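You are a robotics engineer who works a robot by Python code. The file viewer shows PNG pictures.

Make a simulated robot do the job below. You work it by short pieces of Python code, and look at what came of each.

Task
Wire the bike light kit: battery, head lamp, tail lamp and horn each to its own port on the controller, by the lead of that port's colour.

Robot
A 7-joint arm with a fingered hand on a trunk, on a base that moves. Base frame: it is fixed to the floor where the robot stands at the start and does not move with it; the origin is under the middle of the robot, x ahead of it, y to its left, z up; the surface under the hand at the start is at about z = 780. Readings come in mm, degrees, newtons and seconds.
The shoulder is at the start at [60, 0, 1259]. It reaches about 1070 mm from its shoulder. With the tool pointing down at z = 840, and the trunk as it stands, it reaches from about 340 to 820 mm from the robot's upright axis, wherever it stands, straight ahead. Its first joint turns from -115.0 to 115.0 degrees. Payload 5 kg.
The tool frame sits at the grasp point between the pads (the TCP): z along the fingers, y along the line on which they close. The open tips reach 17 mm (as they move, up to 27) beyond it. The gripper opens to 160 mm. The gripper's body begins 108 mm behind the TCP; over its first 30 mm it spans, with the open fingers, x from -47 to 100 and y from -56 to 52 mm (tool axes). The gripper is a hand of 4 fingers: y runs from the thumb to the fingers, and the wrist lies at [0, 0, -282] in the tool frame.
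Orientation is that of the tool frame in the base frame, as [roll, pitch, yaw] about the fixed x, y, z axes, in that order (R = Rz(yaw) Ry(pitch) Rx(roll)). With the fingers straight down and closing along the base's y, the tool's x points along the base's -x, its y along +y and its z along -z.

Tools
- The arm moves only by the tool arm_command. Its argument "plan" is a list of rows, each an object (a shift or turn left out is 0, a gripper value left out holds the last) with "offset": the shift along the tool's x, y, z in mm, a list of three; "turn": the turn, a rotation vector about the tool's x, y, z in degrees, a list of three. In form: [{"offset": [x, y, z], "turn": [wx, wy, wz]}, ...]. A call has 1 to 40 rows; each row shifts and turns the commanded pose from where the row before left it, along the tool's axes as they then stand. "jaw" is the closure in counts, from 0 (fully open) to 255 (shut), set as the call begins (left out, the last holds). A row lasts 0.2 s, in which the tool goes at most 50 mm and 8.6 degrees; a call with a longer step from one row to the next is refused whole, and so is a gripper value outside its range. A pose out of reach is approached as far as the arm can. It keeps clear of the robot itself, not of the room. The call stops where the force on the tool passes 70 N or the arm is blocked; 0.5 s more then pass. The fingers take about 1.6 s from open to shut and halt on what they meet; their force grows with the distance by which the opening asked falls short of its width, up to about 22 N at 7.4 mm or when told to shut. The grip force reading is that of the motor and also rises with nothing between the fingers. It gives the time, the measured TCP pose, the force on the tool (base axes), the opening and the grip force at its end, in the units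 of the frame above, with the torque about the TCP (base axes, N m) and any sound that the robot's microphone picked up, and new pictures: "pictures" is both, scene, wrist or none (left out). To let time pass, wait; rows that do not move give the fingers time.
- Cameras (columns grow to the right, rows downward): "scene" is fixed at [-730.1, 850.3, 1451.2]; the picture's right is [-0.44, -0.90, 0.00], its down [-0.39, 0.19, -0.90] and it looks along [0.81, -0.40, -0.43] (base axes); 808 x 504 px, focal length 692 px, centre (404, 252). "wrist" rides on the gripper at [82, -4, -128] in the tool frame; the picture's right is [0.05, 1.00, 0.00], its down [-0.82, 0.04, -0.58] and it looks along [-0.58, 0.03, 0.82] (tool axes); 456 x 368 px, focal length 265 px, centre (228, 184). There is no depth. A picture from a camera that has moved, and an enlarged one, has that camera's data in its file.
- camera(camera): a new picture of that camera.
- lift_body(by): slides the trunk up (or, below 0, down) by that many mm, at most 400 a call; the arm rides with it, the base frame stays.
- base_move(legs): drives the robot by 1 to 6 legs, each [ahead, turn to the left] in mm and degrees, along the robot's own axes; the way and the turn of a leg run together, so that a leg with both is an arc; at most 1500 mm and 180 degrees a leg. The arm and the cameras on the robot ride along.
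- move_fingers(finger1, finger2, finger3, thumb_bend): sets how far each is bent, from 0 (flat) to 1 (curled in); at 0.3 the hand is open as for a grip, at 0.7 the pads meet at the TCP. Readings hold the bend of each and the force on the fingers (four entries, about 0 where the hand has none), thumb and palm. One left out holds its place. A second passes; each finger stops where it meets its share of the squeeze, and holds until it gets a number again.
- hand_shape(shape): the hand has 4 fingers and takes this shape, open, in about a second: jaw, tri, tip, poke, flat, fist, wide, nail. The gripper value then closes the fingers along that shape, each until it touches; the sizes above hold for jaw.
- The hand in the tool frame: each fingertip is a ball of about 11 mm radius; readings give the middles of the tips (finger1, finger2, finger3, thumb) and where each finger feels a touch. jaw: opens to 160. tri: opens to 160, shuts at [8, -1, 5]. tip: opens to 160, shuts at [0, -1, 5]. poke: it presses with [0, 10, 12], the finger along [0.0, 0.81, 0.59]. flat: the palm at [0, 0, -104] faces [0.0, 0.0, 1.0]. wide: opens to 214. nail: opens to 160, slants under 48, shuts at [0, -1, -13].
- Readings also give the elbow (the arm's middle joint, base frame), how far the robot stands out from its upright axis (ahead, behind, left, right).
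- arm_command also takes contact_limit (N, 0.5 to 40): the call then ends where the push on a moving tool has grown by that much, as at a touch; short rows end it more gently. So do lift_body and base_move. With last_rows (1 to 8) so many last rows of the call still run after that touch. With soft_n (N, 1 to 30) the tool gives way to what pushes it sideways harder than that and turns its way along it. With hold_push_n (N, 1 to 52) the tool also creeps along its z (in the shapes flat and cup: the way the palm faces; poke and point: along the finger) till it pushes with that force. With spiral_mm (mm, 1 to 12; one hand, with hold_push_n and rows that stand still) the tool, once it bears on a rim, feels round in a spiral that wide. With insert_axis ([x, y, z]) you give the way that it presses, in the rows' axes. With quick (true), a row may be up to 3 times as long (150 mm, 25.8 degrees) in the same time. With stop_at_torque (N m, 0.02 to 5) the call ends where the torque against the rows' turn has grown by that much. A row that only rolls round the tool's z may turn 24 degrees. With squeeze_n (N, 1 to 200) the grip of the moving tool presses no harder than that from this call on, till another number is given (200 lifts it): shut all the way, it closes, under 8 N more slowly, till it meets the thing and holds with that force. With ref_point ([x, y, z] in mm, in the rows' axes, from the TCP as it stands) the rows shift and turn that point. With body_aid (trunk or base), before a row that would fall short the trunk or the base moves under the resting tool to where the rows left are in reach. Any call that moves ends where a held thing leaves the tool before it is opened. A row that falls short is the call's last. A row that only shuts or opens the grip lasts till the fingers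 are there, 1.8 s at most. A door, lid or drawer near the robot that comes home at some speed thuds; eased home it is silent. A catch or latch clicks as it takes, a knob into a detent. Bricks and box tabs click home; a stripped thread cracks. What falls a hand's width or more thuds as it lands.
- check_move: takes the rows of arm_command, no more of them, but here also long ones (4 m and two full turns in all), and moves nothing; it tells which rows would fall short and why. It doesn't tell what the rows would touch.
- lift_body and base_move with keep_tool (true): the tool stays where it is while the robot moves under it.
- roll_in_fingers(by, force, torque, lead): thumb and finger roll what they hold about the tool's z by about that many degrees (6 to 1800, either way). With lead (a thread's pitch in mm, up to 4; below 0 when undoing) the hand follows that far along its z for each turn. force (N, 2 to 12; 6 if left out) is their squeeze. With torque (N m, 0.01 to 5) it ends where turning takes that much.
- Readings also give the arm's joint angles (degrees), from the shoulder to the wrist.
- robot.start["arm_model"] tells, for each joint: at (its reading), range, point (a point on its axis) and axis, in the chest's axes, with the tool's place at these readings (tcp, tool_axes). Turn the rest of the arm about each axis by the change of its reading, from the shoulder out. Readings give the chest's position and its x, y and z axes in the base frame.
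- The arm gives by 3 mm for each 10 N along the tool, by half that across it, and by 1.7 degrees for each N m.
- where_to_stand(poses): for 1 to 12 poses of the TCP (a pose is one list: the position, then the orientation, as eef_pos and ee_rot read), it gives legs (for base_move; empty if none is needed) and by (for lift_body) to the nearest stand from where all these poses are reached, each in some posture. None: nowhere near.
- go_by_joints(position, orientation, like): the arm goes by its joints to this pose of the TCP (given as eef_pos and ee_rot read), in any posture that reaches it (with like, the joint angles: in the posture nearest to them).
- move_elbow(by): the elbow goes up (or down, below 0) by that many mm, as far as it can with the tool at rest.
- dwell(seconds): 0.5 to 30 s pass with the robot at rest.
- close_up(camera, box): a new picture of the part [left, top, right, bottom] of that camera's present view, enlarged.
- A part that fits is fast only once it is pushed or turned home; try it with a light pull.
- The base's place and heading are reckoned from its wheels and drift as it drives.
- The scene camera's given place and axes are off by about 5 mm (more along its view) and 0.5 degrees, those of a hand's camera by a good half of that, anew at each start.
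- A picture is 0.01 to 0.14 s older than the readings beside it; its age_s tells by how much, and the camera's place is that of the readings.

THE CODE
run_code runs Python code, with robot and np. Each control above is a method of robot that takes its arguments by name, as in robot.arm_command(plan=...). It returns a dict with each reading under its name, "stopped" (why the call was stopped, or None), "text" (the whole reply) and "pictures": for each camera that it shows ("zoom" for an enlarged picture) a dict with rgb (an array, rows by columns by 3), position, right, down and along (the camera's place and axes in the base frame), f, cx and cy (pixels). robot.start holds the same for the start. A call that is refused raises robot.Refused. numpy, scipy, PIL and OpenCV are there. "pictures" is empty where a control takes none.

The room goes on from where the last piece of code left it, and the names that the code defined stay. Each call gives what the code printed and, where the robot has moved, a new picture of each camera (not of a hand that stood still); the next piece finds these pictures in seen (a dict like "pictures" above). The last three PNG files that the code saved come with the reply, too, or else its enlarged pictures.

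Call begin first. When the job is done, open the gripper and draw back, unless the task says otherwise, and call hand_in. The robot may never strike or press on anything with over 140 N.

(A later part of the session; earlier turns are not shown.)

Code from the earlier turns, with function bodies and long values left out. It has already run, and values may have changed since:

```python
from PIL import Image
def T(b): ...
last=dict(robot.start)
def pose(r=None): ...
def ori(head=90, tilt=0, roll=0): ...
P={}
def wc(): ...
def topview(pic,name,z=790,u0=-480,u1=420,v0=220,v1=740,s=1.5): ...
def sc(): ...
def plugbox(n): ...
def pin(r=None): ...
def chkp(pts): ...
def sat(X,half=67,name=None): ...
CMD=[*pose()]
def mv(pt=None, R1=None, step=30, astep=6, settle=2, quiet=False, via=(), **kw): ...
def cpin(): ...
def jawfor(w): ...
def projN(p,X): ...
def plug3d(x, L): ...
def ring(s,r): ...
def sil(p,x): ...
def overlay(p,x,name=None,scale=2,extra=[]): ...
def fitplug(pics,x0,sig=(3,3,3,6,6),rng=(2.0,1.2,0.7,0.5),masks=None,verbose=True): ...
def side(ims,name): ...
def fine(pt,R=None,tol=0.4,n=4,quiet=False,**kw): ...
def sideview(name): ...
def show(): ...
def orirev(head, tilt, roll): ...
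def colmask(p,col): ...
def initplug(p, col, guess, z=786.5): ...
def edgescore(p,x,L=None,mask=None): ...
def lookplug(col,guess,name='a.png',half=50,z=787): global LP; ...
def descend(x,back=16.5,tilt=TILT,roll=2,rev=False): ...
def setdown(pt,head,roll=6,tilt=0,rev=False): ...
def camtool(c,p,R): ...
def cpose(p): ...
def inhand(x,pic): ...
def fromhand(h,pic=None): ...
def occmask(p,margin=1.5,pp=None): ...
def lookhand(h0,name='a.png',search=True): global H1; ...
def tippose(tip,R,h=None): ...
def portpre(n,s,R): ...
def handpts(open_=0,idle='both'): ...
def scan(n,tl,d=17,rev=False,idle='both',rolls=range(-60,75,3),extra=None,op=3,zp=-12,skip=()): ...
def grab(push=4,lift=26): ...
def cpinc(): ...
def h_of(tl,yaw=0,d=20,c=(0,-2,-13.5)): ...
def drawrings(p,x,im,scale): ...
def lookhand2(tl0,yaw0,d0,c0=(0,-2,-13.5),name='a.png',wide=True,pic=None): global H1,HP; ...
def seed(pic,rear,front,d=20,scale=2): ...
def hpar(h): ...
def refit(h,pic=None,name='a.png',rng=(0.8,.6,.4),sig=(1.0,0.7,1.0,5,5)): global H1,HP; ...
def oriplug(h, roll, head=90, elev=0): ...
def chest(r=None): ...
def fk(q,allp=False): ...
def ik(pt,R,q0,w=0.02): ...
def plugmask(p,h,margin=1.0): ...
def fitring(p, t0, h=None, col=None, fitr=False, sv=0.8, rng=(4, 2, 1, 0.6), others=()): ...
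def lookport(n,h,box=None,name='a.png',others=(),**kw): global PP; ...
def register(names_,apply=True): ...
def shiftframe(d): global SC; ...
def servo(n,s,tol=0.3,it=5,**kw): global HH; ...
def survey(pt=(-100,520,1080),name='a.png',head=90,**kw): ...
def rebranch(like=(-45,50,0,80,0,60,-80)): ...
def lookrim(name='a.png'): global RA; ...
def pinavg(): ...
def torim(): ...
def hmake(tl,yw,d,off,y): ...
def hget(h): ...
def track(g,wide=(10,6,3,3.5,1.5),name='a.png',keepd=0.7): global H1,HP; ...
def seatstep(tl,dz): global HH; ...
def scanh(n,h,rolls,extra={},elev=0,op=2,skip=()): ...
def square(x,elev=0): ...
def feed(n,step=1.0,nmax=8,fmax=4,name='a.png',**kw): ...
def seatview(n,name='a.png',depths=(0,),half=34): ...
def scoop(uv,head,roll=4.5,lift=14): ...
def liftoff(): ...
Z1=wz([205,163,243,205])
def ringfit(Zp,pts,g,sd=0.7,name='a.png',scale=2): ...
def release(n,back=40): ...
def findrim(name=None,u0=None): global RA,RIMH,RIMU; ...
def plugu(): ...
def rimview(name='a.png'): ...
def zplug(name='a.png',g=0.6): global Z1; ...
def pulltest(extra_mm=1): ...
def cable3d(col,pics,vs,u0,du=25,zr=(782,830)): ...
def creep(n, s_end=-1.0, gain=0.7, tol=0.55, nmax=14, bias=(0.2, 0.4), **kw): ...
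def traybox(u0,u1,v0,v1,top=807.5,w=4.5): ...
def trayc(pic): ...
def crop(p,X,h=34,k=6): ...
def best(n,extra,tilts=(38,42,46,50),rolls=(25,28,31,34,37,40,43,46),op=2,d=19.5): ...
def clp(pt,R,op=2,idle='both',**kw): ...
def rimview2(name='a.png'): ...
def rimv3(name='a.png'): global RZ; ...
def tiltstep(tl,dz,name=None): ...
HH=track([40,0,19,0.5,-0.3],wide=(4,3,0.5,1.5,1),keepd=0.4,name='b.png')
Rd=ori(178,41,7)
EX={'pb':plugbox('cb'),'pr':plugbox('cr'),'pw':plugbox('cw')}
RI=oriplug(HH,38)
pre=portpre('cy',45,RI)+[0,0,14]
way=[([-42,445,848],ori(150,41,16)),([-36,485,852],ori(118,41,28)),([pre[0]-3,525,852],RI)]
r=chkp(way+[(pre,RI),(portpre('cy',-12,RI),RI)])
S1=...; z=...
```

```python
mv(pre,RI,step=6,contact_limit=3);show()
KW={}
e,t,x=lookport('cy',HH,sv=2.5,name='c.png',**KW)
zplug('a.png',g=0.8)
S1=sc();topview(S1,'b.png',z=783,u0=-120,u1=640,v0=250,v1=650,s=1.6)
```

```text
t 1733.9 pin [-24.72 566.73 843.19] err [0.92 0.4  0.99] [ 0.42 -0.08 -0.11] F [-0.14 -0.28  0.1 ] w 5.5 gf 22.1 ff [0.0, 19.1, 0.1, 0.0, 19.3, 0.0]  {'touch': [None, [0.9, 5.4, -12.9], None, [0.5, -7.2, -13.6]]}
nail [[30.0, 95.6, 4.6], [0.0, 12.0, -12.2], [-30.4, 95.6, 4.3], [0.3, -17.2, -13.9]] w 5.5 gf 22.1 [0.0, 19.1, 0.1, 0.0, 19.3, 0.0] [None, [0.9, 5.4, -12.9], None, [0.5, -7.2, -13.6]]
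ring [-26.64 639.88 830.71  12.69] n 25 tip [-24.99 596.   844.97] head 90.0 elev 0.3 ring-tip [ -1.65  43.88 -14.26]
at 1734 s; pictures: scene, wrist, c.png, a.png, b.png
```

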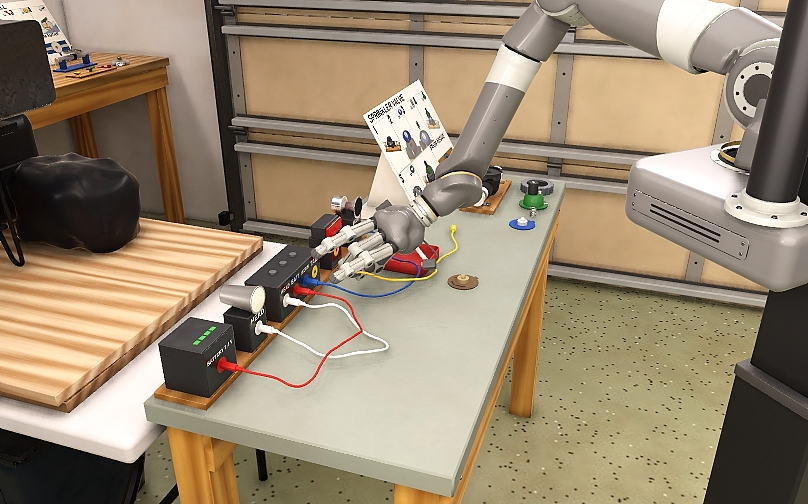

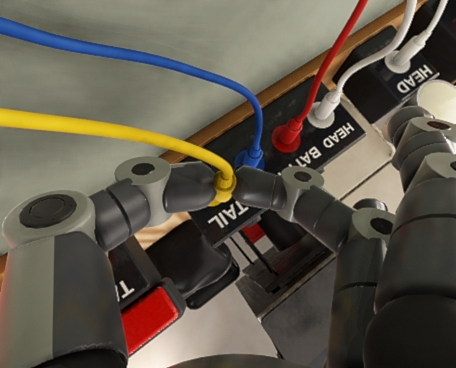

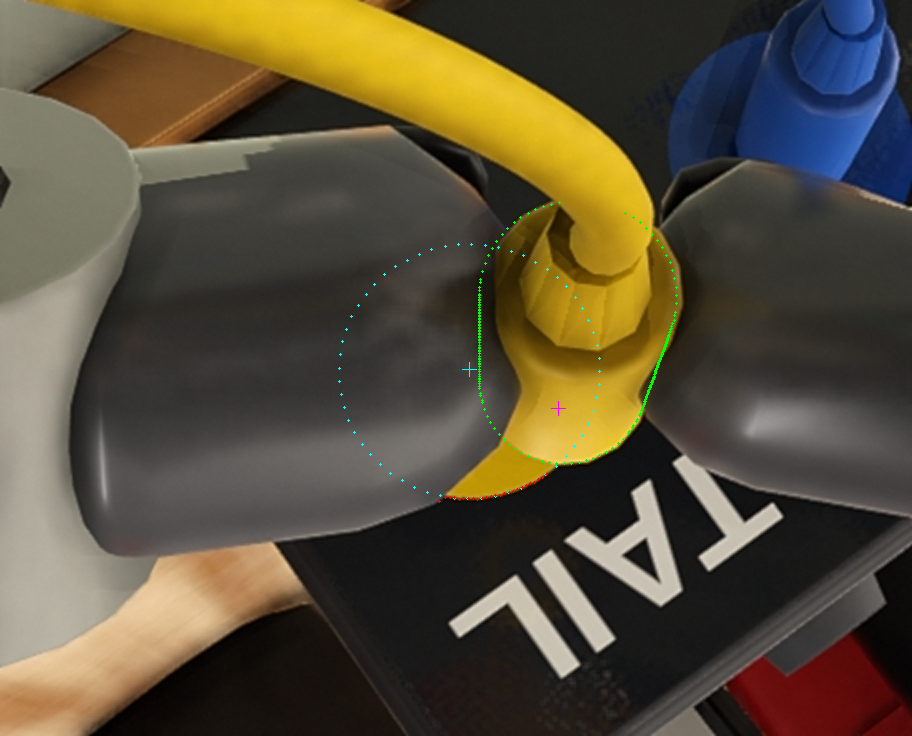

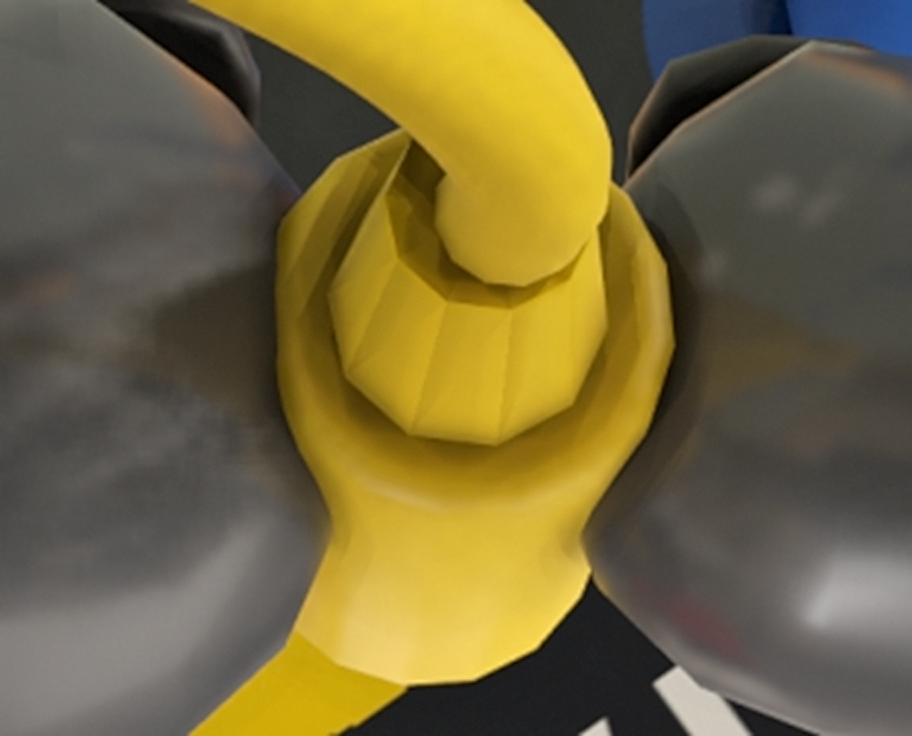

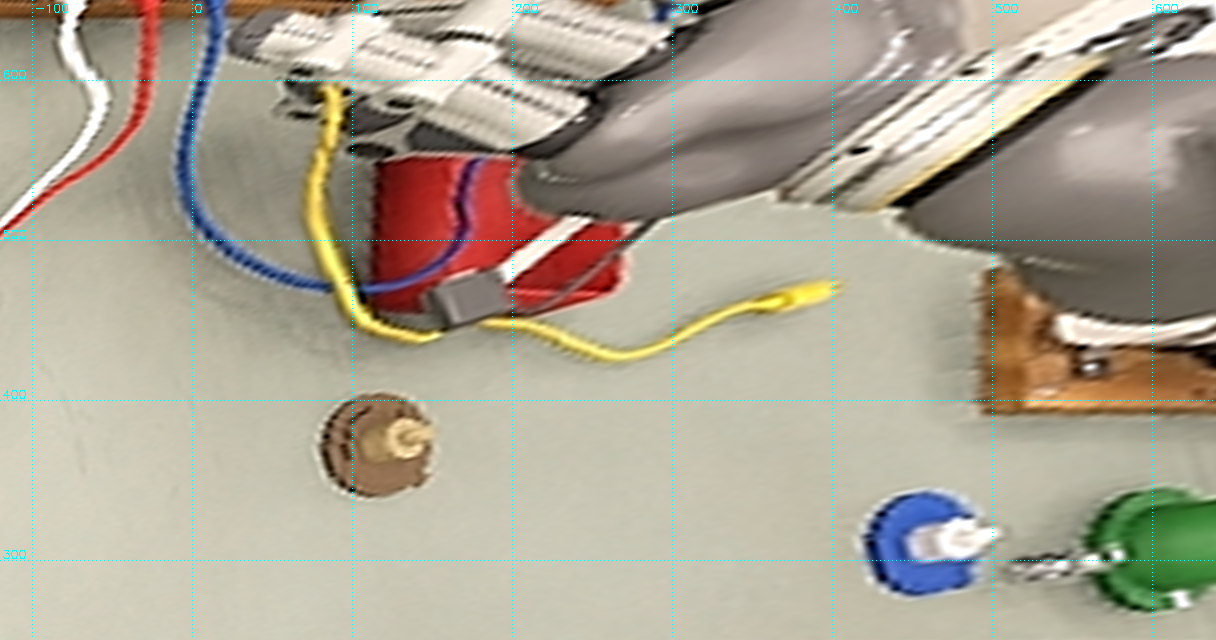

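```python
way=[([-28,525,856],RI),([-40,480,858],ori(118,41,28)),([-60,440,858],ori(150,41,18)),([-132,425,858],ori(160,41,14))]
r=chkp(way+way[-2::-1]+[(pre,RI)])
if 'every row' in r['text']:
    mv(*way[-1],via=way[:-1],step=8,astep=4);show()
    S1=sc();topview(S1,'a.png',z=783,u0=-220,u1=540,v0=250,v1=650,s=1.6)
```

```text
12 every row is in reach

t 1741.0 pin [-130.43  428.12  857.24] err [ 1.56  3.14 -0.76] [-0.1   0.02 -0.19] F [ 0.15 -0.71 -0.8 ] w 5.2 gf 22.2 ff [0.0, 19.9, 0.1, 0.1, 20.0, 0.0]  {'touch': [None, [0.0, 4.8, -13.2], None, [0.4, -7.1, -14.5]]}
nail [[30.6, 93.2, 4.4], [0.0, 12.0, -12.2], [-29.8, 93.6, 5.1], [0.3, -17.2, -13.9]] w 5.2 gf 22.2 [0.0, 19.9, 0.1, 0.1, 20.0, 0.0] [None, [0.0, 4.8, -13.2], None, [0.4, -7.1, -14.5]]
at 1741 s; pictures: scene, wrist, a.png
```

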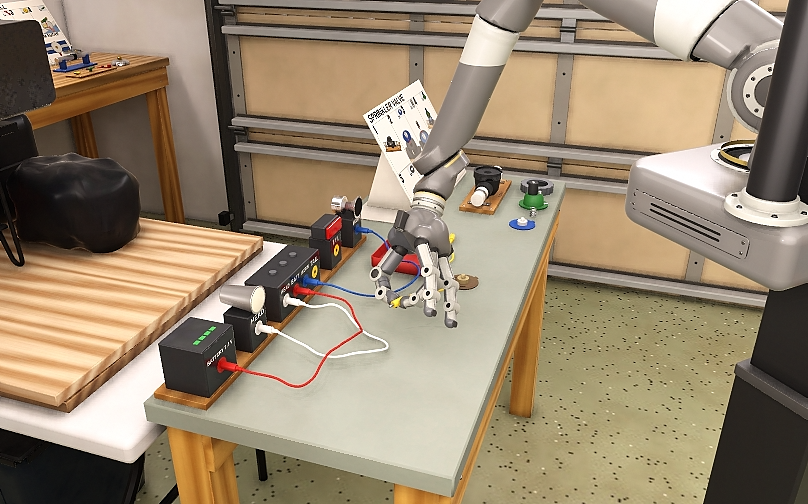

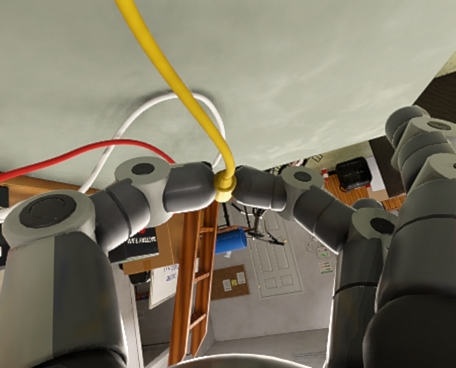

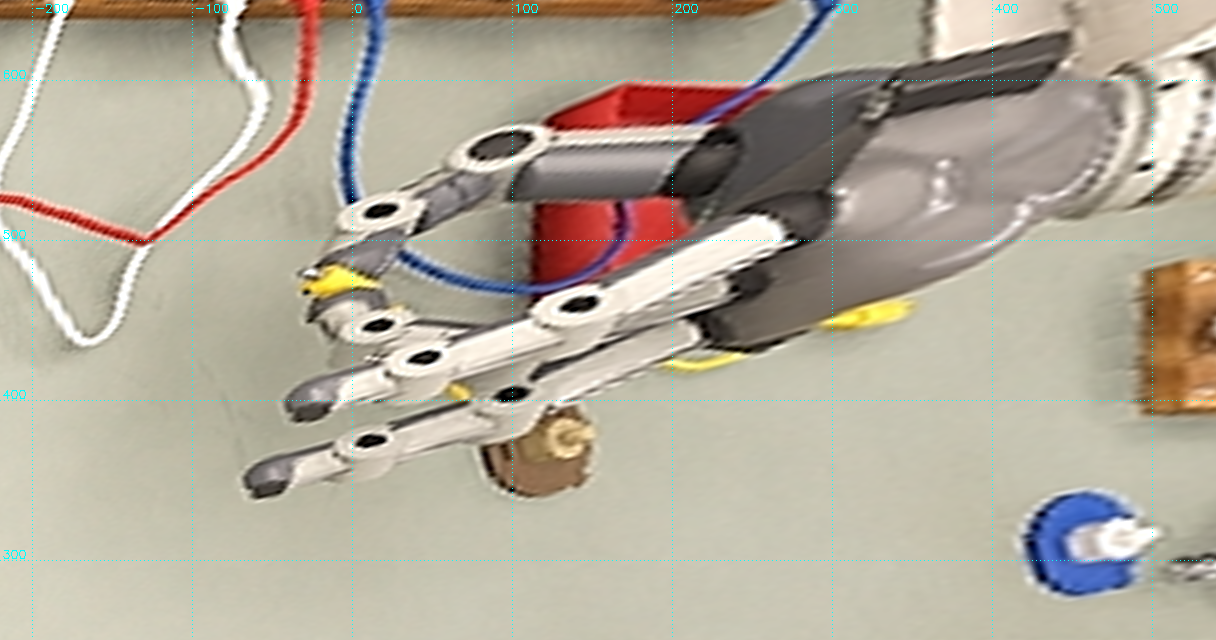

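```python
mv([-168,420,860],ori(160,41,14),step=8,quiet=True)
S1=sc();topview(S1,'a.png',z=787,u0=-220,u1=540,v0=250,v1=650,s=1.6)
way=[([-130,455,875],ori(135,41,22)),([-80,500,880],ori(105,41,32)),([-35,535,865],RI),(pre,RI)]
r=chkp(way)
if 'every row' in r['text']:
    mv(*way[-1],via=way[:-1],step=8,astep=4);show()
    S1=sc();topview(S1,'b.png',z=787,u0=-220,u1=540,v0=250,v1=650,s=1.6)
    zplug('c.png',g=0.8)
```

```text
6 every row is in reach

t 1748.9 pin [-24.01 568.46 841.68] err [ 1.6   2.11 -0.51] [ 0.28  0.08 -0.06] F [ 0.49  0.78 -0.1 ] w 5.2 gf 22.0 ff [0.0, 20.0, 0.0, 0.0, 20.0, 0.0]  {'touch': [None, [0.4, 5.5, -12.8], None, [0.6, -7.0, -14.3]]}
nail [[30.6, 93.2, 4.4], [0.0, 12.0, -12.2], [-29.8, 93.6, 5.1], [0.3, -17.2, -13.9]] w 5.2 gf 22.0 [0.0, 20.0, 0.0, 0.0, 20.0, 0.0] [None, [0.4, 5.5, -12.8], None, [0.6, -7.0, -14.3]]
at 1749 s; pictures: scene, wrist, a.png, b.png, c.png
```

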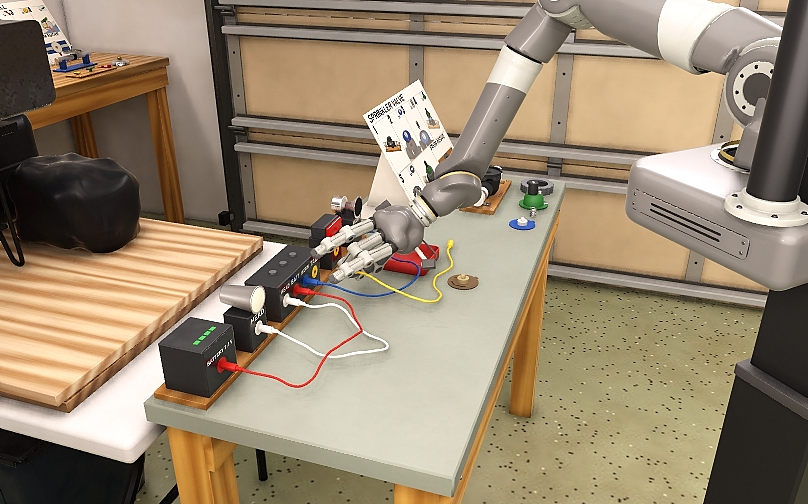

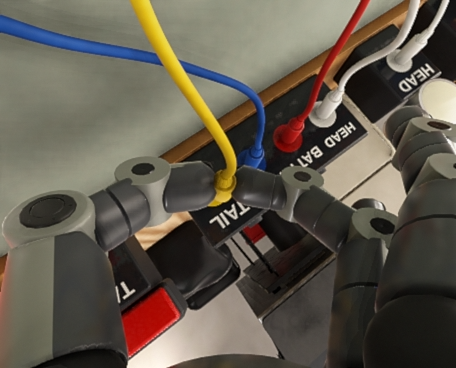

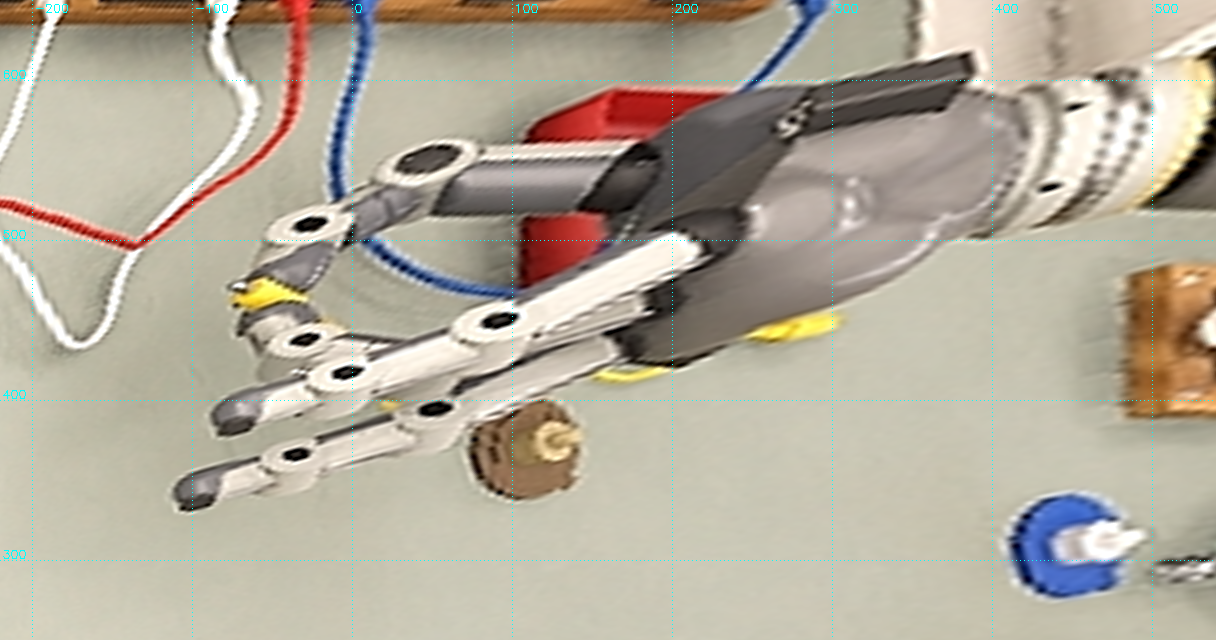

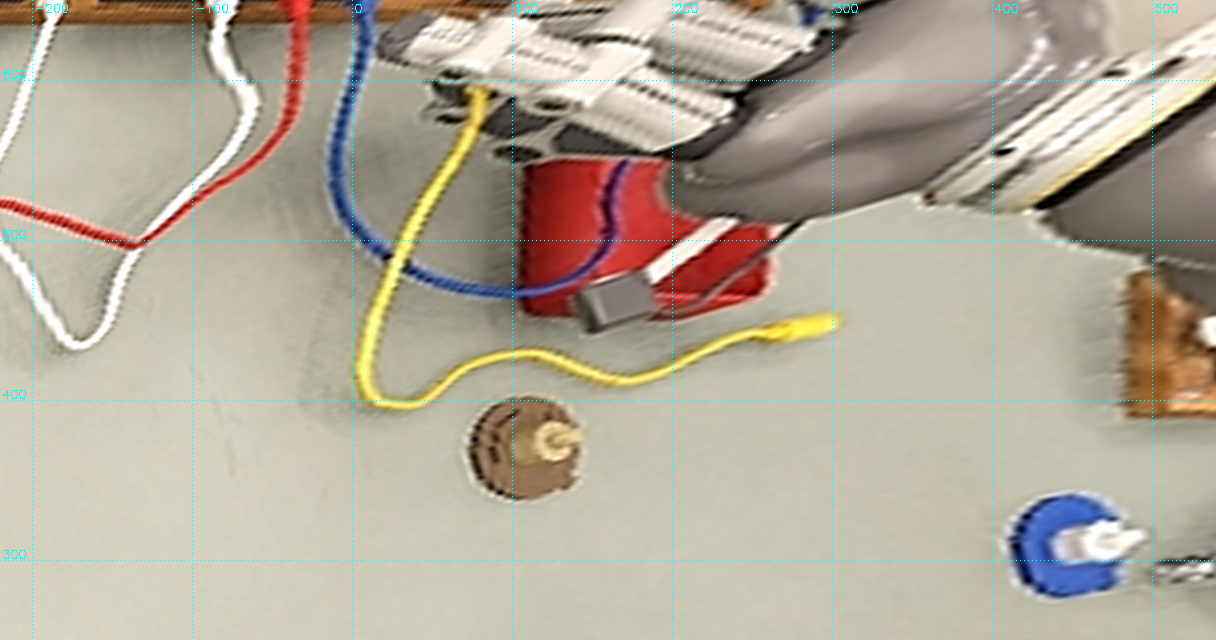

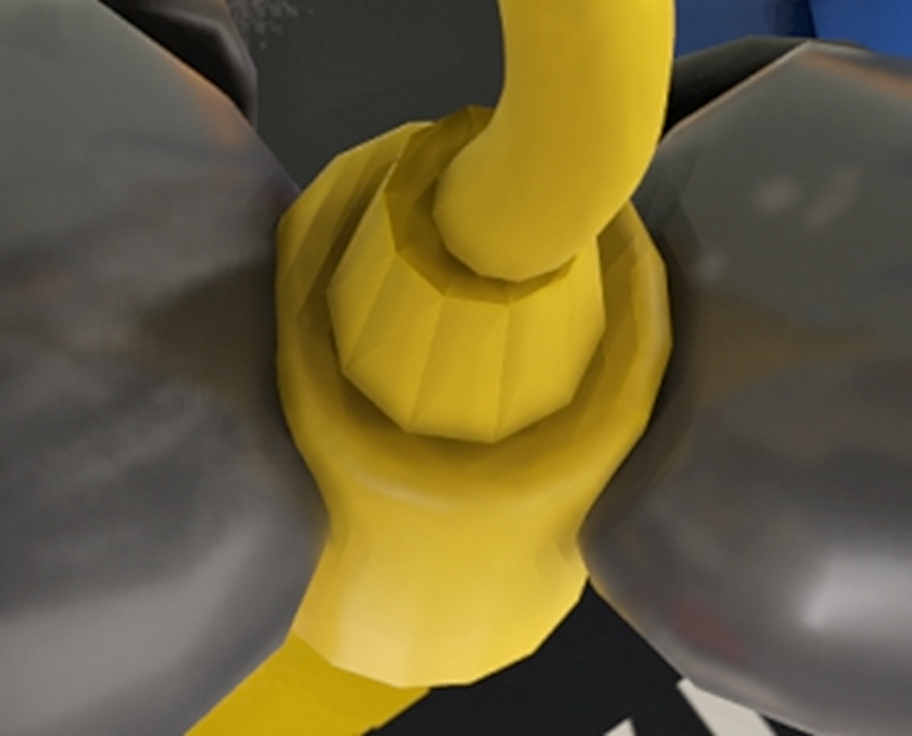

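```python
pts={(-35.8,2.95):[(470,106),(413,133),(385,190),(397,254),(446,297),(508,302),(568,279),(597,235)],
(-26,4.1):[(329,290),(343,372),(409,432),(494,442),(573,402),(605,326)],
(-25,6.1):[(279,222),(336,157),(410,123),(632,203),(665,264),(671,347),(648,425)],
(-0.6,6.1):[(293,633),(333,667),(402,687),(470,684),(532,655),(583,592)]}
HH=ringfit(Z1,pts,hget(HH),sd=0.5,name='c.png')
x=fromhand(HH,wc());square(x)
e,t,x=lookport('cy',HH,sv=2.5,**KW)
mv(cpin()+e-[0,22,-2],step=4,contact_limit=3,quiet=True)
e,t,x=lookport('cy',HH,sv=2.5,**KW)
mv(cpin()+e*[0.8,1,0.8]-[0,8,0],step=3,contact_limit=3,quiet=True)
e,t,x=lookport('cy',HH,sv=2.5,**KW)
z=sat(T(P['cy'])+[-20,-20,10],50);Image.fromarray(z['rgb']).save('b.png')
```

```text
tilt 39.3 yaw -2.2 d 19.3 off 1.1 y 0.0 tip [-23.94  -1.06   3.62] res [-0.14 -0.07 -0.07 -0.02 -0.05 -0.21 -0.04  0.02 -0.04  0.07  0.08  0.02  0.04 -0.11  0.06  0.05  0.03 -0.06 -0.01 -0.05  0.11 -0.06  0.02 -0.06
  0.    0.04  0.02]
ring [-27.23 639.88 830.78  12.69] n 27 tip [-24.15 596.07 845.87] head 89.7 elev 0.1 ring-tip [ -3.08  43.82 -15.09]
ring [-26.64 642.26 831.55  12.69] n 78 tip [-25.71 618.91 833.66] head 89.7 elev -0.0 ring-tip [-0.92 23.34 -2.11]
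ring [-27.03 641.07 831.6   12.69] n 66 tip [-26.56 633.54 832.29] head 89.7 elev 0.1 ring-tip [-0.47  7.53 -0.7 ]
at 1756 s; pictures: scene, wrist, c.png, a.png, b.png
```

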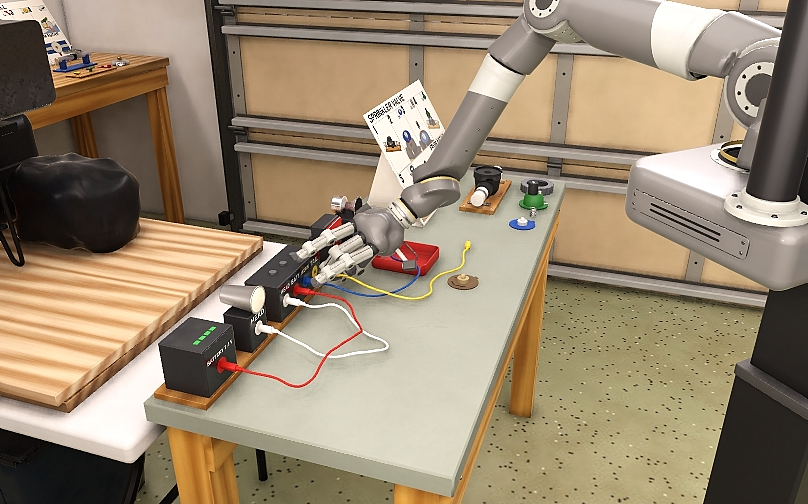

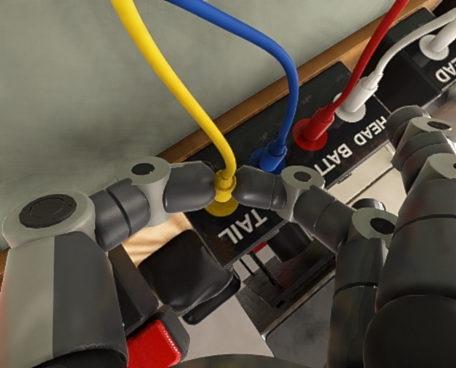

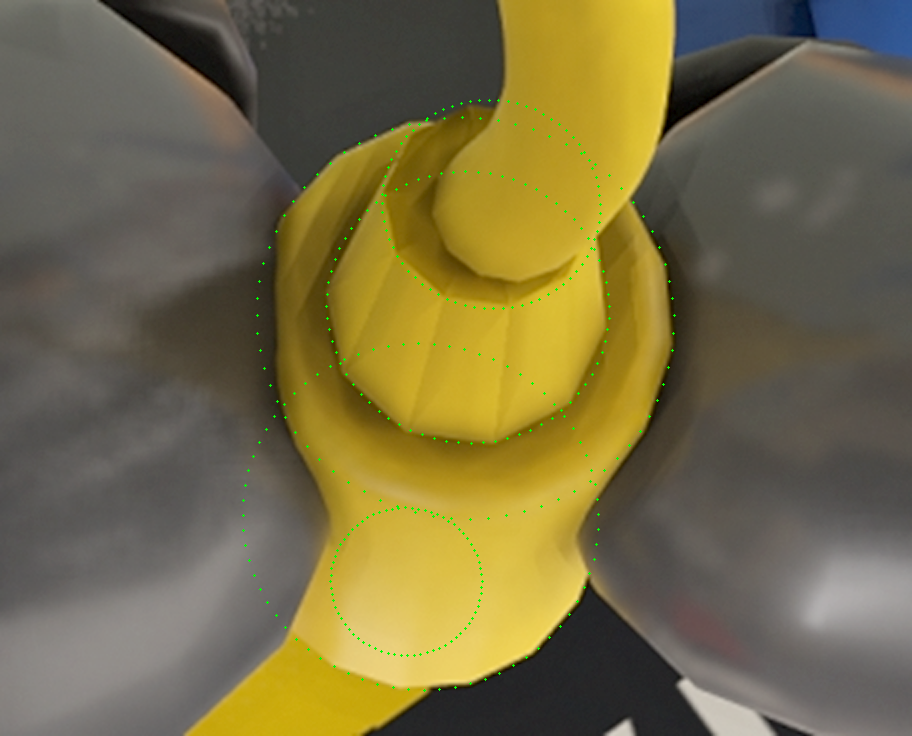

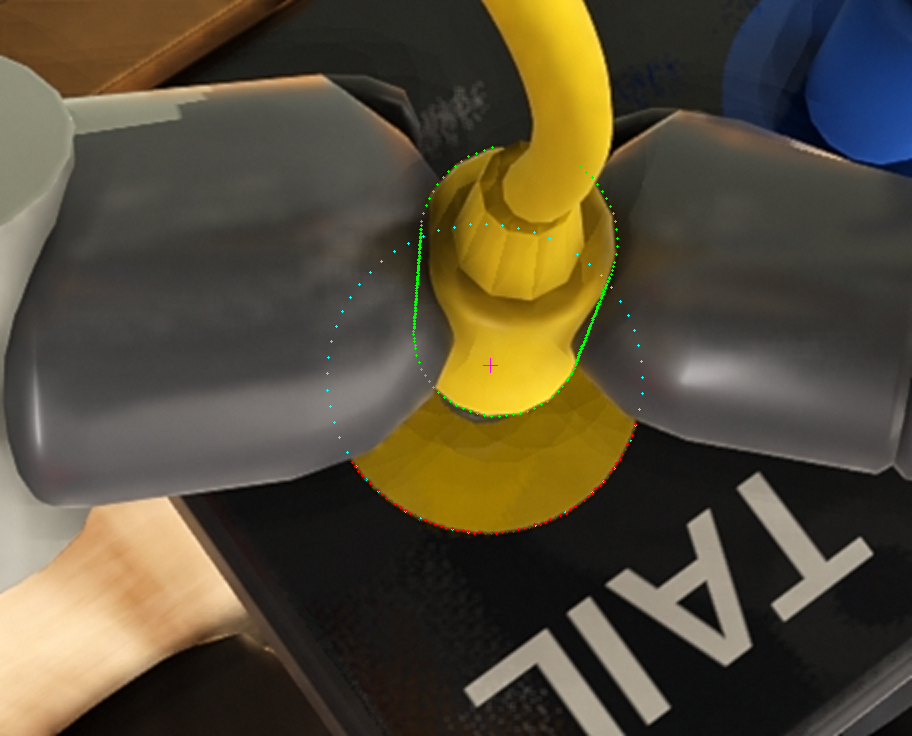

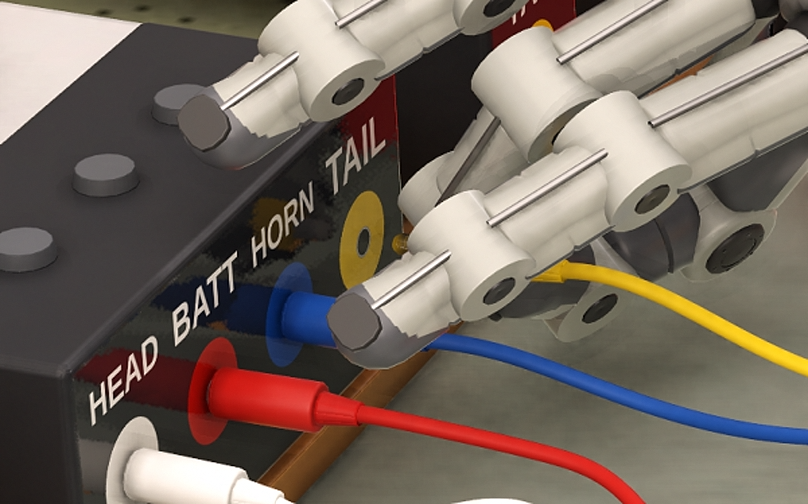

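```python
creep('cy',**KW)
feed('cy',step=1.0,nmax=7,fmax=6,**KW)
z=seatview('cy',name='b.png',depths=(0,5),half=24)
```

```text
ring [-27.04 641.22 831.55  12.69] n 66 tip [-26.56 633.54 832.29] head 89.7 elev 0.1 ring-tip [-0.48  7.68 -0.74]
ring [-26.76 642.18 830.52  12.69] n 76 tip [-27.13 636.87 828.43] head 89.7 elev 0.0 ring-tip [0.37 5.31 2.1 ]
ring [-28.24 642.01 831.33  12.69] n 71 tip [-29.37 639.42 830.58] head 89.8 elev 0.0 ring-tip [1.13 2.59 0.75]
ring [-25.55 642.16 831.29  12.69] n 65 tip [-25.74 640.05 831.29] head 89.8 elev 0.0 ring-tip [0.19 2.11 0.01]
ring [-26.17 641.73 831.26  12.69] n 67 tip [-26.69 640.36 830.95] head 89.8 elev -0.1 ring-tip [0.52 1.37 0.31]
ring [-26.71 641.65 831.82  12.69] n 62 tip [-26.22 641.77 831.61] head 89.7 elev 0.0 ring-tip [-0.5  -0.13  0.21]
ring [-26.62 643.08 830.59  12.69] n 65 tip [-27.27 643.77 830.06] head 89.8 elev -0.0 ring-tip [ 0.65 -0.69  0.53]
ring [-28.1  641.43 831.06  12.69] n 65 tip [-28.69 642.11 830.46] head 89.8 elev 0.1 ring-tip [ 0.59 -0.68  0.61]
ring [-26.67 642.28 830.92  12.69] n 60 tip [-26.82 645.08 831.  ] head 89.7 elev 0.0 ring-tip [ 0.15 -2.8  -0.08]
touch [-0.46 -1.5  -0.6 ]
ring [-27.08 641.39 830.86  12.69] n 58 tip [-26.85 644.39 830.91] head 89.8 elev 0.1 ring-tip [-0.24 -3.   -0.05]
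   F [-0.84 -2.98 -0.13] ff [0.1, 20.3, 0.0, 0.0, 20.0, 0.0] w 5.6 [None, [0.3, 4.7, -12.8], None, [0.1, -6.8, -14.3]] []
ring [-27.43 641.65 832.1   12.69] n 56 tip [-26.95 645.27 832.73] head 89.8 elev 0.1 ring-tip [-0.48 -3.61 -0.63]
   F [-0.5  -2.86 -0.72] ff [0.0, 20.3, 0.0, 0.0, 20.3, 0.1] w 5.6 [None, [0.0, 5.2, -13.2], None, [0.9, -7.4, -14.3]] []
ring [-27.83 642.45 831.65  12.69] n 56 tip [-27.51 648.1  831.87] head 89.8 elev 0.1 ring-tip [-0.33 -5.64 -0.22]
   F [-1.07 -4.45 -0.44] ff [0.0, 20.7, 0.0, 0.0, 20.3, 0.0] w 5.5 [None, [0.2, 5.3, -12.9], None, [0.5, -7.0, -13.8]] []
ring [-27.82 642.04 831.68  12.69] n 54 tip [-27.43 648.59 832.12] head 89.8 elev 0.1 ring-tip [-0.39 -6.54 -0.45]
   F [-0.59 -6.   -0.61] ff [0.0, 20.8, 0.0, 0.1, 20.5, 0.0] w 5.5 [None, [0.3, 4.9, -12.6], None, [-0.5, -7.4, -13.7]] []
at 1770 s; pictures: scene, wrist, a.png, b.png
```

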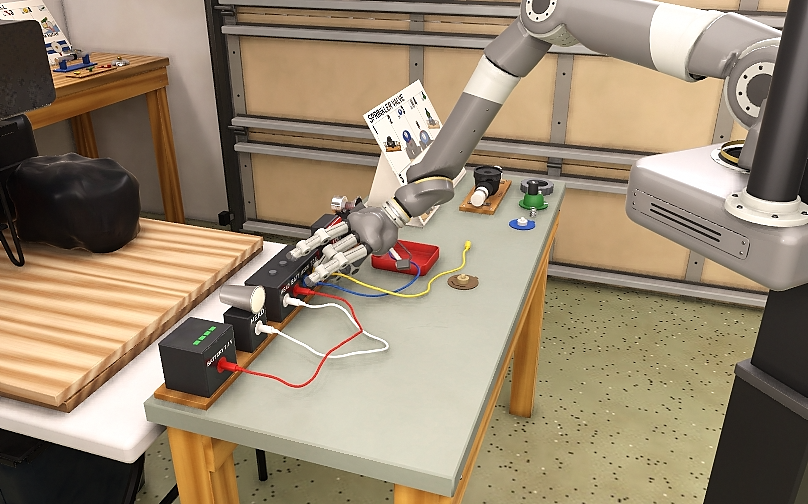

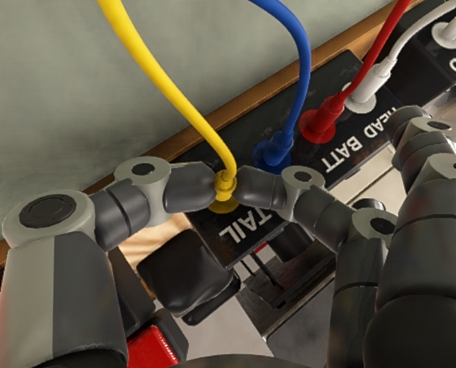

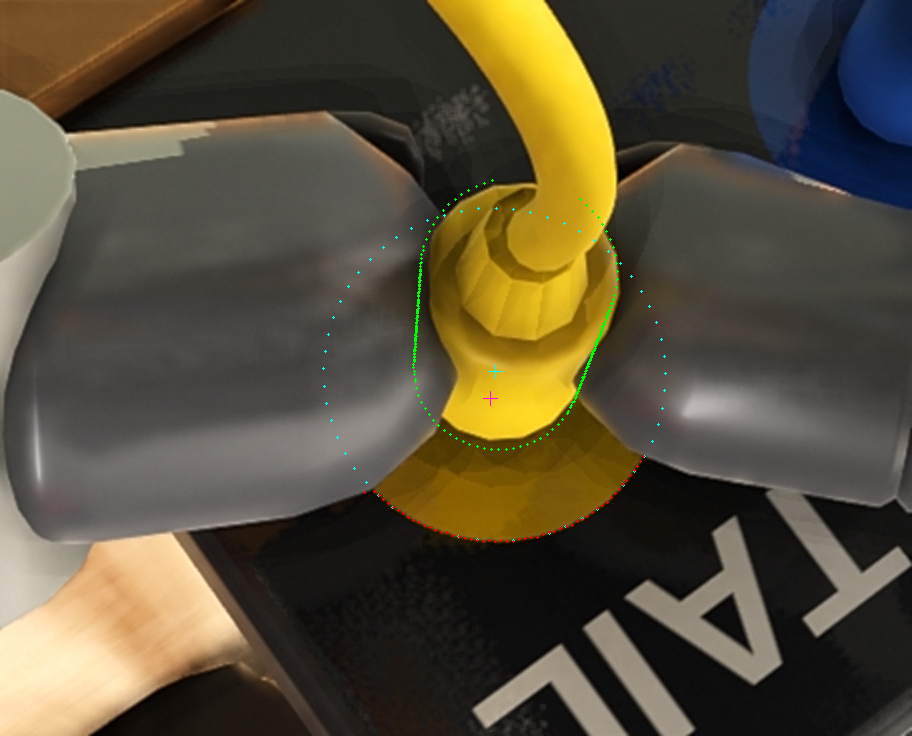

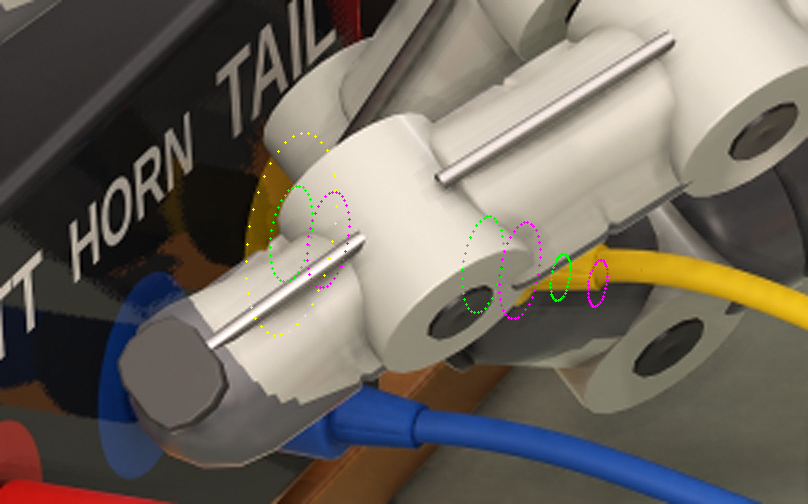

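```python
mv(cpin()+[-0.3,0,-0.9],step=1,settle=2,quiet=True)
feed('cy',step=0.9,nmax=9,fmax=13,**KW)
z=seatview('cy',name='b.png',depths=(0,5),half=24)
```

```text
ring [-27.08 641.96 832.11  12.69] n 56 tip [-27.08 648.38 831.83] head 89.8 elev 0.2 ring-tip [-0.   -6.41  0.28]
   F [-0.59 -7.1   0.13] ff [0.1, 21.2, 0.0, 0.0, 20.8, 0.0] w 5.8 [None, [-0.1, 4.6, -13.5], None, [0.0, -6.8, -14.4]] []
ring [-27.5  641.31 832.77  12.69] n 54 tip [-27.26 647.69 833.13] head 89.7 elev 0.0 ring-tip [-0.24 -6.38 -0.36]
   F [-0.18 -6.73 -0.26] ff [0.1, 21.0, 0.2, 0.1, 21.0, 0.1] w 5.8 [None, [0.4, 5.3, -12.7], None, [0.0, -7.6, -14.3]] []
ring [-28.33 641.52 831.56  12.69] n 56 tip [-28.53 648.59 831.42] head 89.7 elev 0.1 ring-tip [ 0.2  -7.08  0.14]
   F [-0.63 -8.6  -0.36] ff [0.0, 21.7, 0.1, 0.0, 21.6, 0.0] w 5.7 [None, [0.2, 5.6, -13.4], None, [-1.0, -7.3, -14.1]] []
ring [-28.34 641.6  831.55  12.69] n 56 tip [-28.52 648.6  831.42] head 89.7 elev 0.1 ring-tip [ 0.18 -7.    0.13]
   F [-0.08 -8.7  -0.56] ff [0.0, 21.8, 0.1, 0.0, 21.9, 0.0] w 5.7 [None, [-0.2, 5.5, -13.3], None, [0.4, -7.3, -14.3]] []
ring [-27.57 641.12 831.92  12.69] n 56 tip [-27.76 648.7  831.58] head 89.7 elev 0.0 ring-tip [ 0.19 -7.58  0.34]
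   F [ -0.02 -10.25  -0.34] ff [0.0, 22.5, 0.1, 0.1, 22.5, 0.0] w 6.0 [None, [0.8, 4.9, -13.2], None, [0.4, -7.3, -13.8]] []
ring [-26.18 641.56 832.58  12.69] n 55 tip [-26.57 651.19 832.15] head 89.7 elev 0.1 ring-tip [ 0.39 -9.63  0.43]
   F [ 0.26 -7.75 -0.6 ] ff [0.1, 22.2, 0.0, 0.0, 22.5, 0.1] w 5.9 [None, [0.2, 4.5, -13.1], None, [-0.5, -7.2, -13.3]] []
ring [-26.15 641.66 832.61  12.69] n 54 tip [-26.55 651.82 832.14] head 89.8 elev 0.1 ring-tip [  0.4  -10.16   0.47]
   F [ 0.18 -7.68 -0.43] ff [0.1, 22.1, 0.1, 0.1, 22.5, 0.1] w 5.9 [None, [1.0, 4.9, -13.1], None, [0.0, -7.7, -13.6]] ['heard: snap']
at 1779 s; pictures: scene, wrist, a.png, b.png
```

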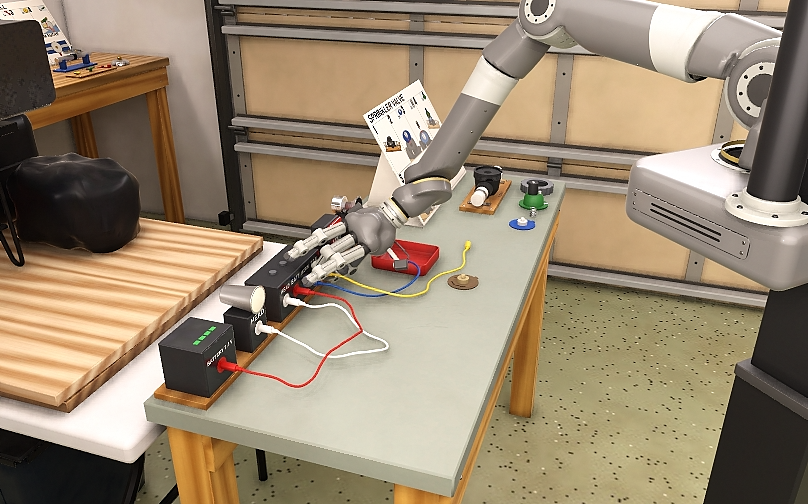

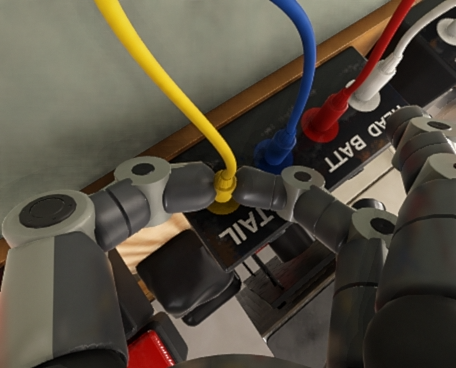

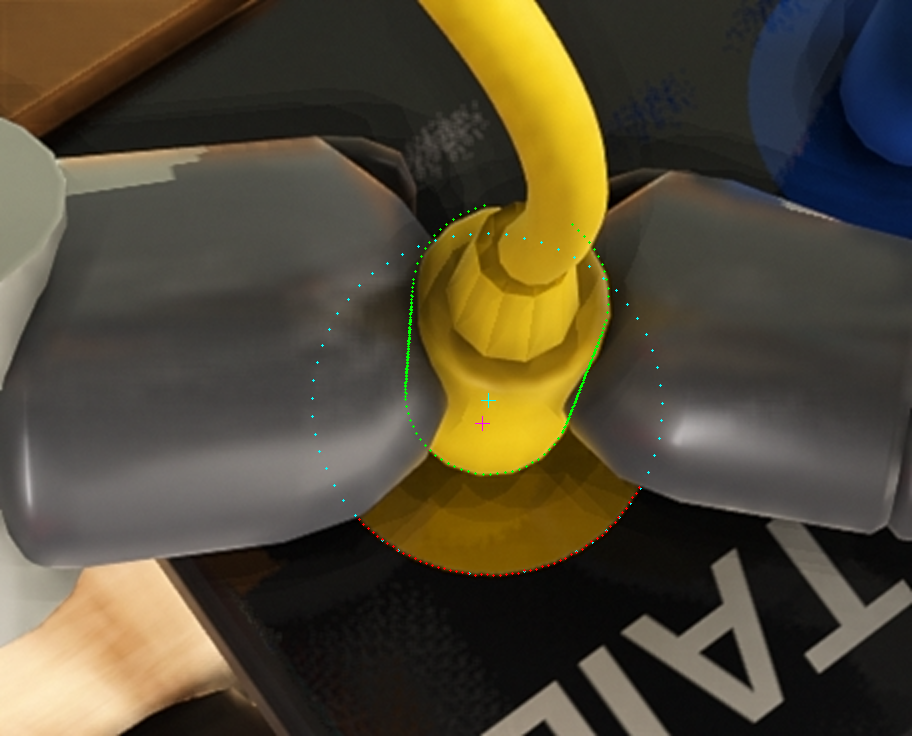

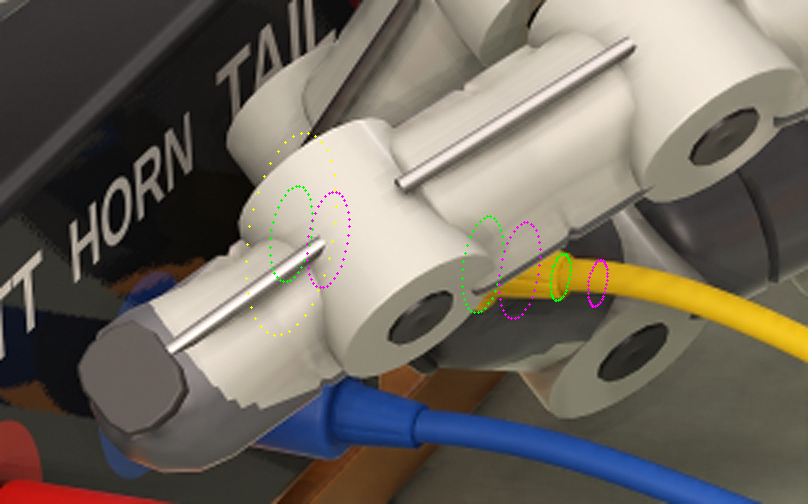

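```python
pulltest()
zT=T(CMD[1][:,2])
print(clp(pin(),pose()[1],7,'both',extra=EX,top=4))
r=mv(jaw=jawfor(17),settle=5);show()
r=mv(cpin()-12*zT,step=2,contact_limit=3)
r=mv(cpin()-28*zT,step=4,contact_limit=3)
mv(cpin()+[0,-30,70],step=10,quiet=True)
z=seatview('cy',name='a.png',depths=(0,5))
A=survey(pt=(130,470,1080),name='b.png',u0=-220,u1=540,v0=230,v1=700,s=1.6)
print(last['joint angles'])
```

```text
push [-27.07 624.21 828.59] [ 0.77 -8.27 -0.27]
[-26.96 624.19 828.61] [ 0.41 -7.11 -0.03] []
[-27.1  624.19 828.41] [ 1.34 -6.65  1.34] []
[-26.86 623.86 828.79] [ 0.07 -2.85  0.09] []
[-26.92 623.65 828.39] [1.37 2.24 0.07] []
[0.93 0.94 0.66]
[(0.3, 'board', 'th'), (3.3, 'pb', 'f2'), (3.8, 'ctl', 'th'), (5.5, 'ctl', 'f2')]
t 1788.1 pin [-27.08 623.77 828.19] err [1.14 0.87 0.78] [ 0.46  0.27 -0.32] F [ 0.22 -0.49 -0.1 ] w 16.9 gf 0.0 ff [0.1, 0.1, 0.1, 0.0, 0.0, 0.0]  
nail [[29.7, 124.5, -15.0], [0.3, 19.2, -11.5], [-29.6, 124.4, -15.1], [0.6, -21.0, -14.4]] w 16.9 gf 0.0 [0.1, 0.1, 0.1, 0.0, 0.0, 0.0] None
t 1790.1 pin [-21.06 616.33 834.79] err [1.2  1.   0.21] [ 0.55  0.22 -0.32] F [0.28 0.   0.7 ] w 16.9 gf 0.1 ff [0.1, 0.0, 0.0, 0.0, 0.0, 0.1]  
t 1792.3 pin [ -6.99 598.83 850.49] err [ 1.35  1.11 -0.81] [ 0.46  0.27 -0.32] F [ 0.21  0.21 -1.  ] w 16.9 gf 0.1 ff [0.1, 0.0, 0.0, 0.0, 0.0, 0.0]  
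[-35.4, 52.4, -18.7, 65.5, -142.4, -98.9, 95.5]
at 1798 s; pictures: scene, wrist, a.png, b.png
```

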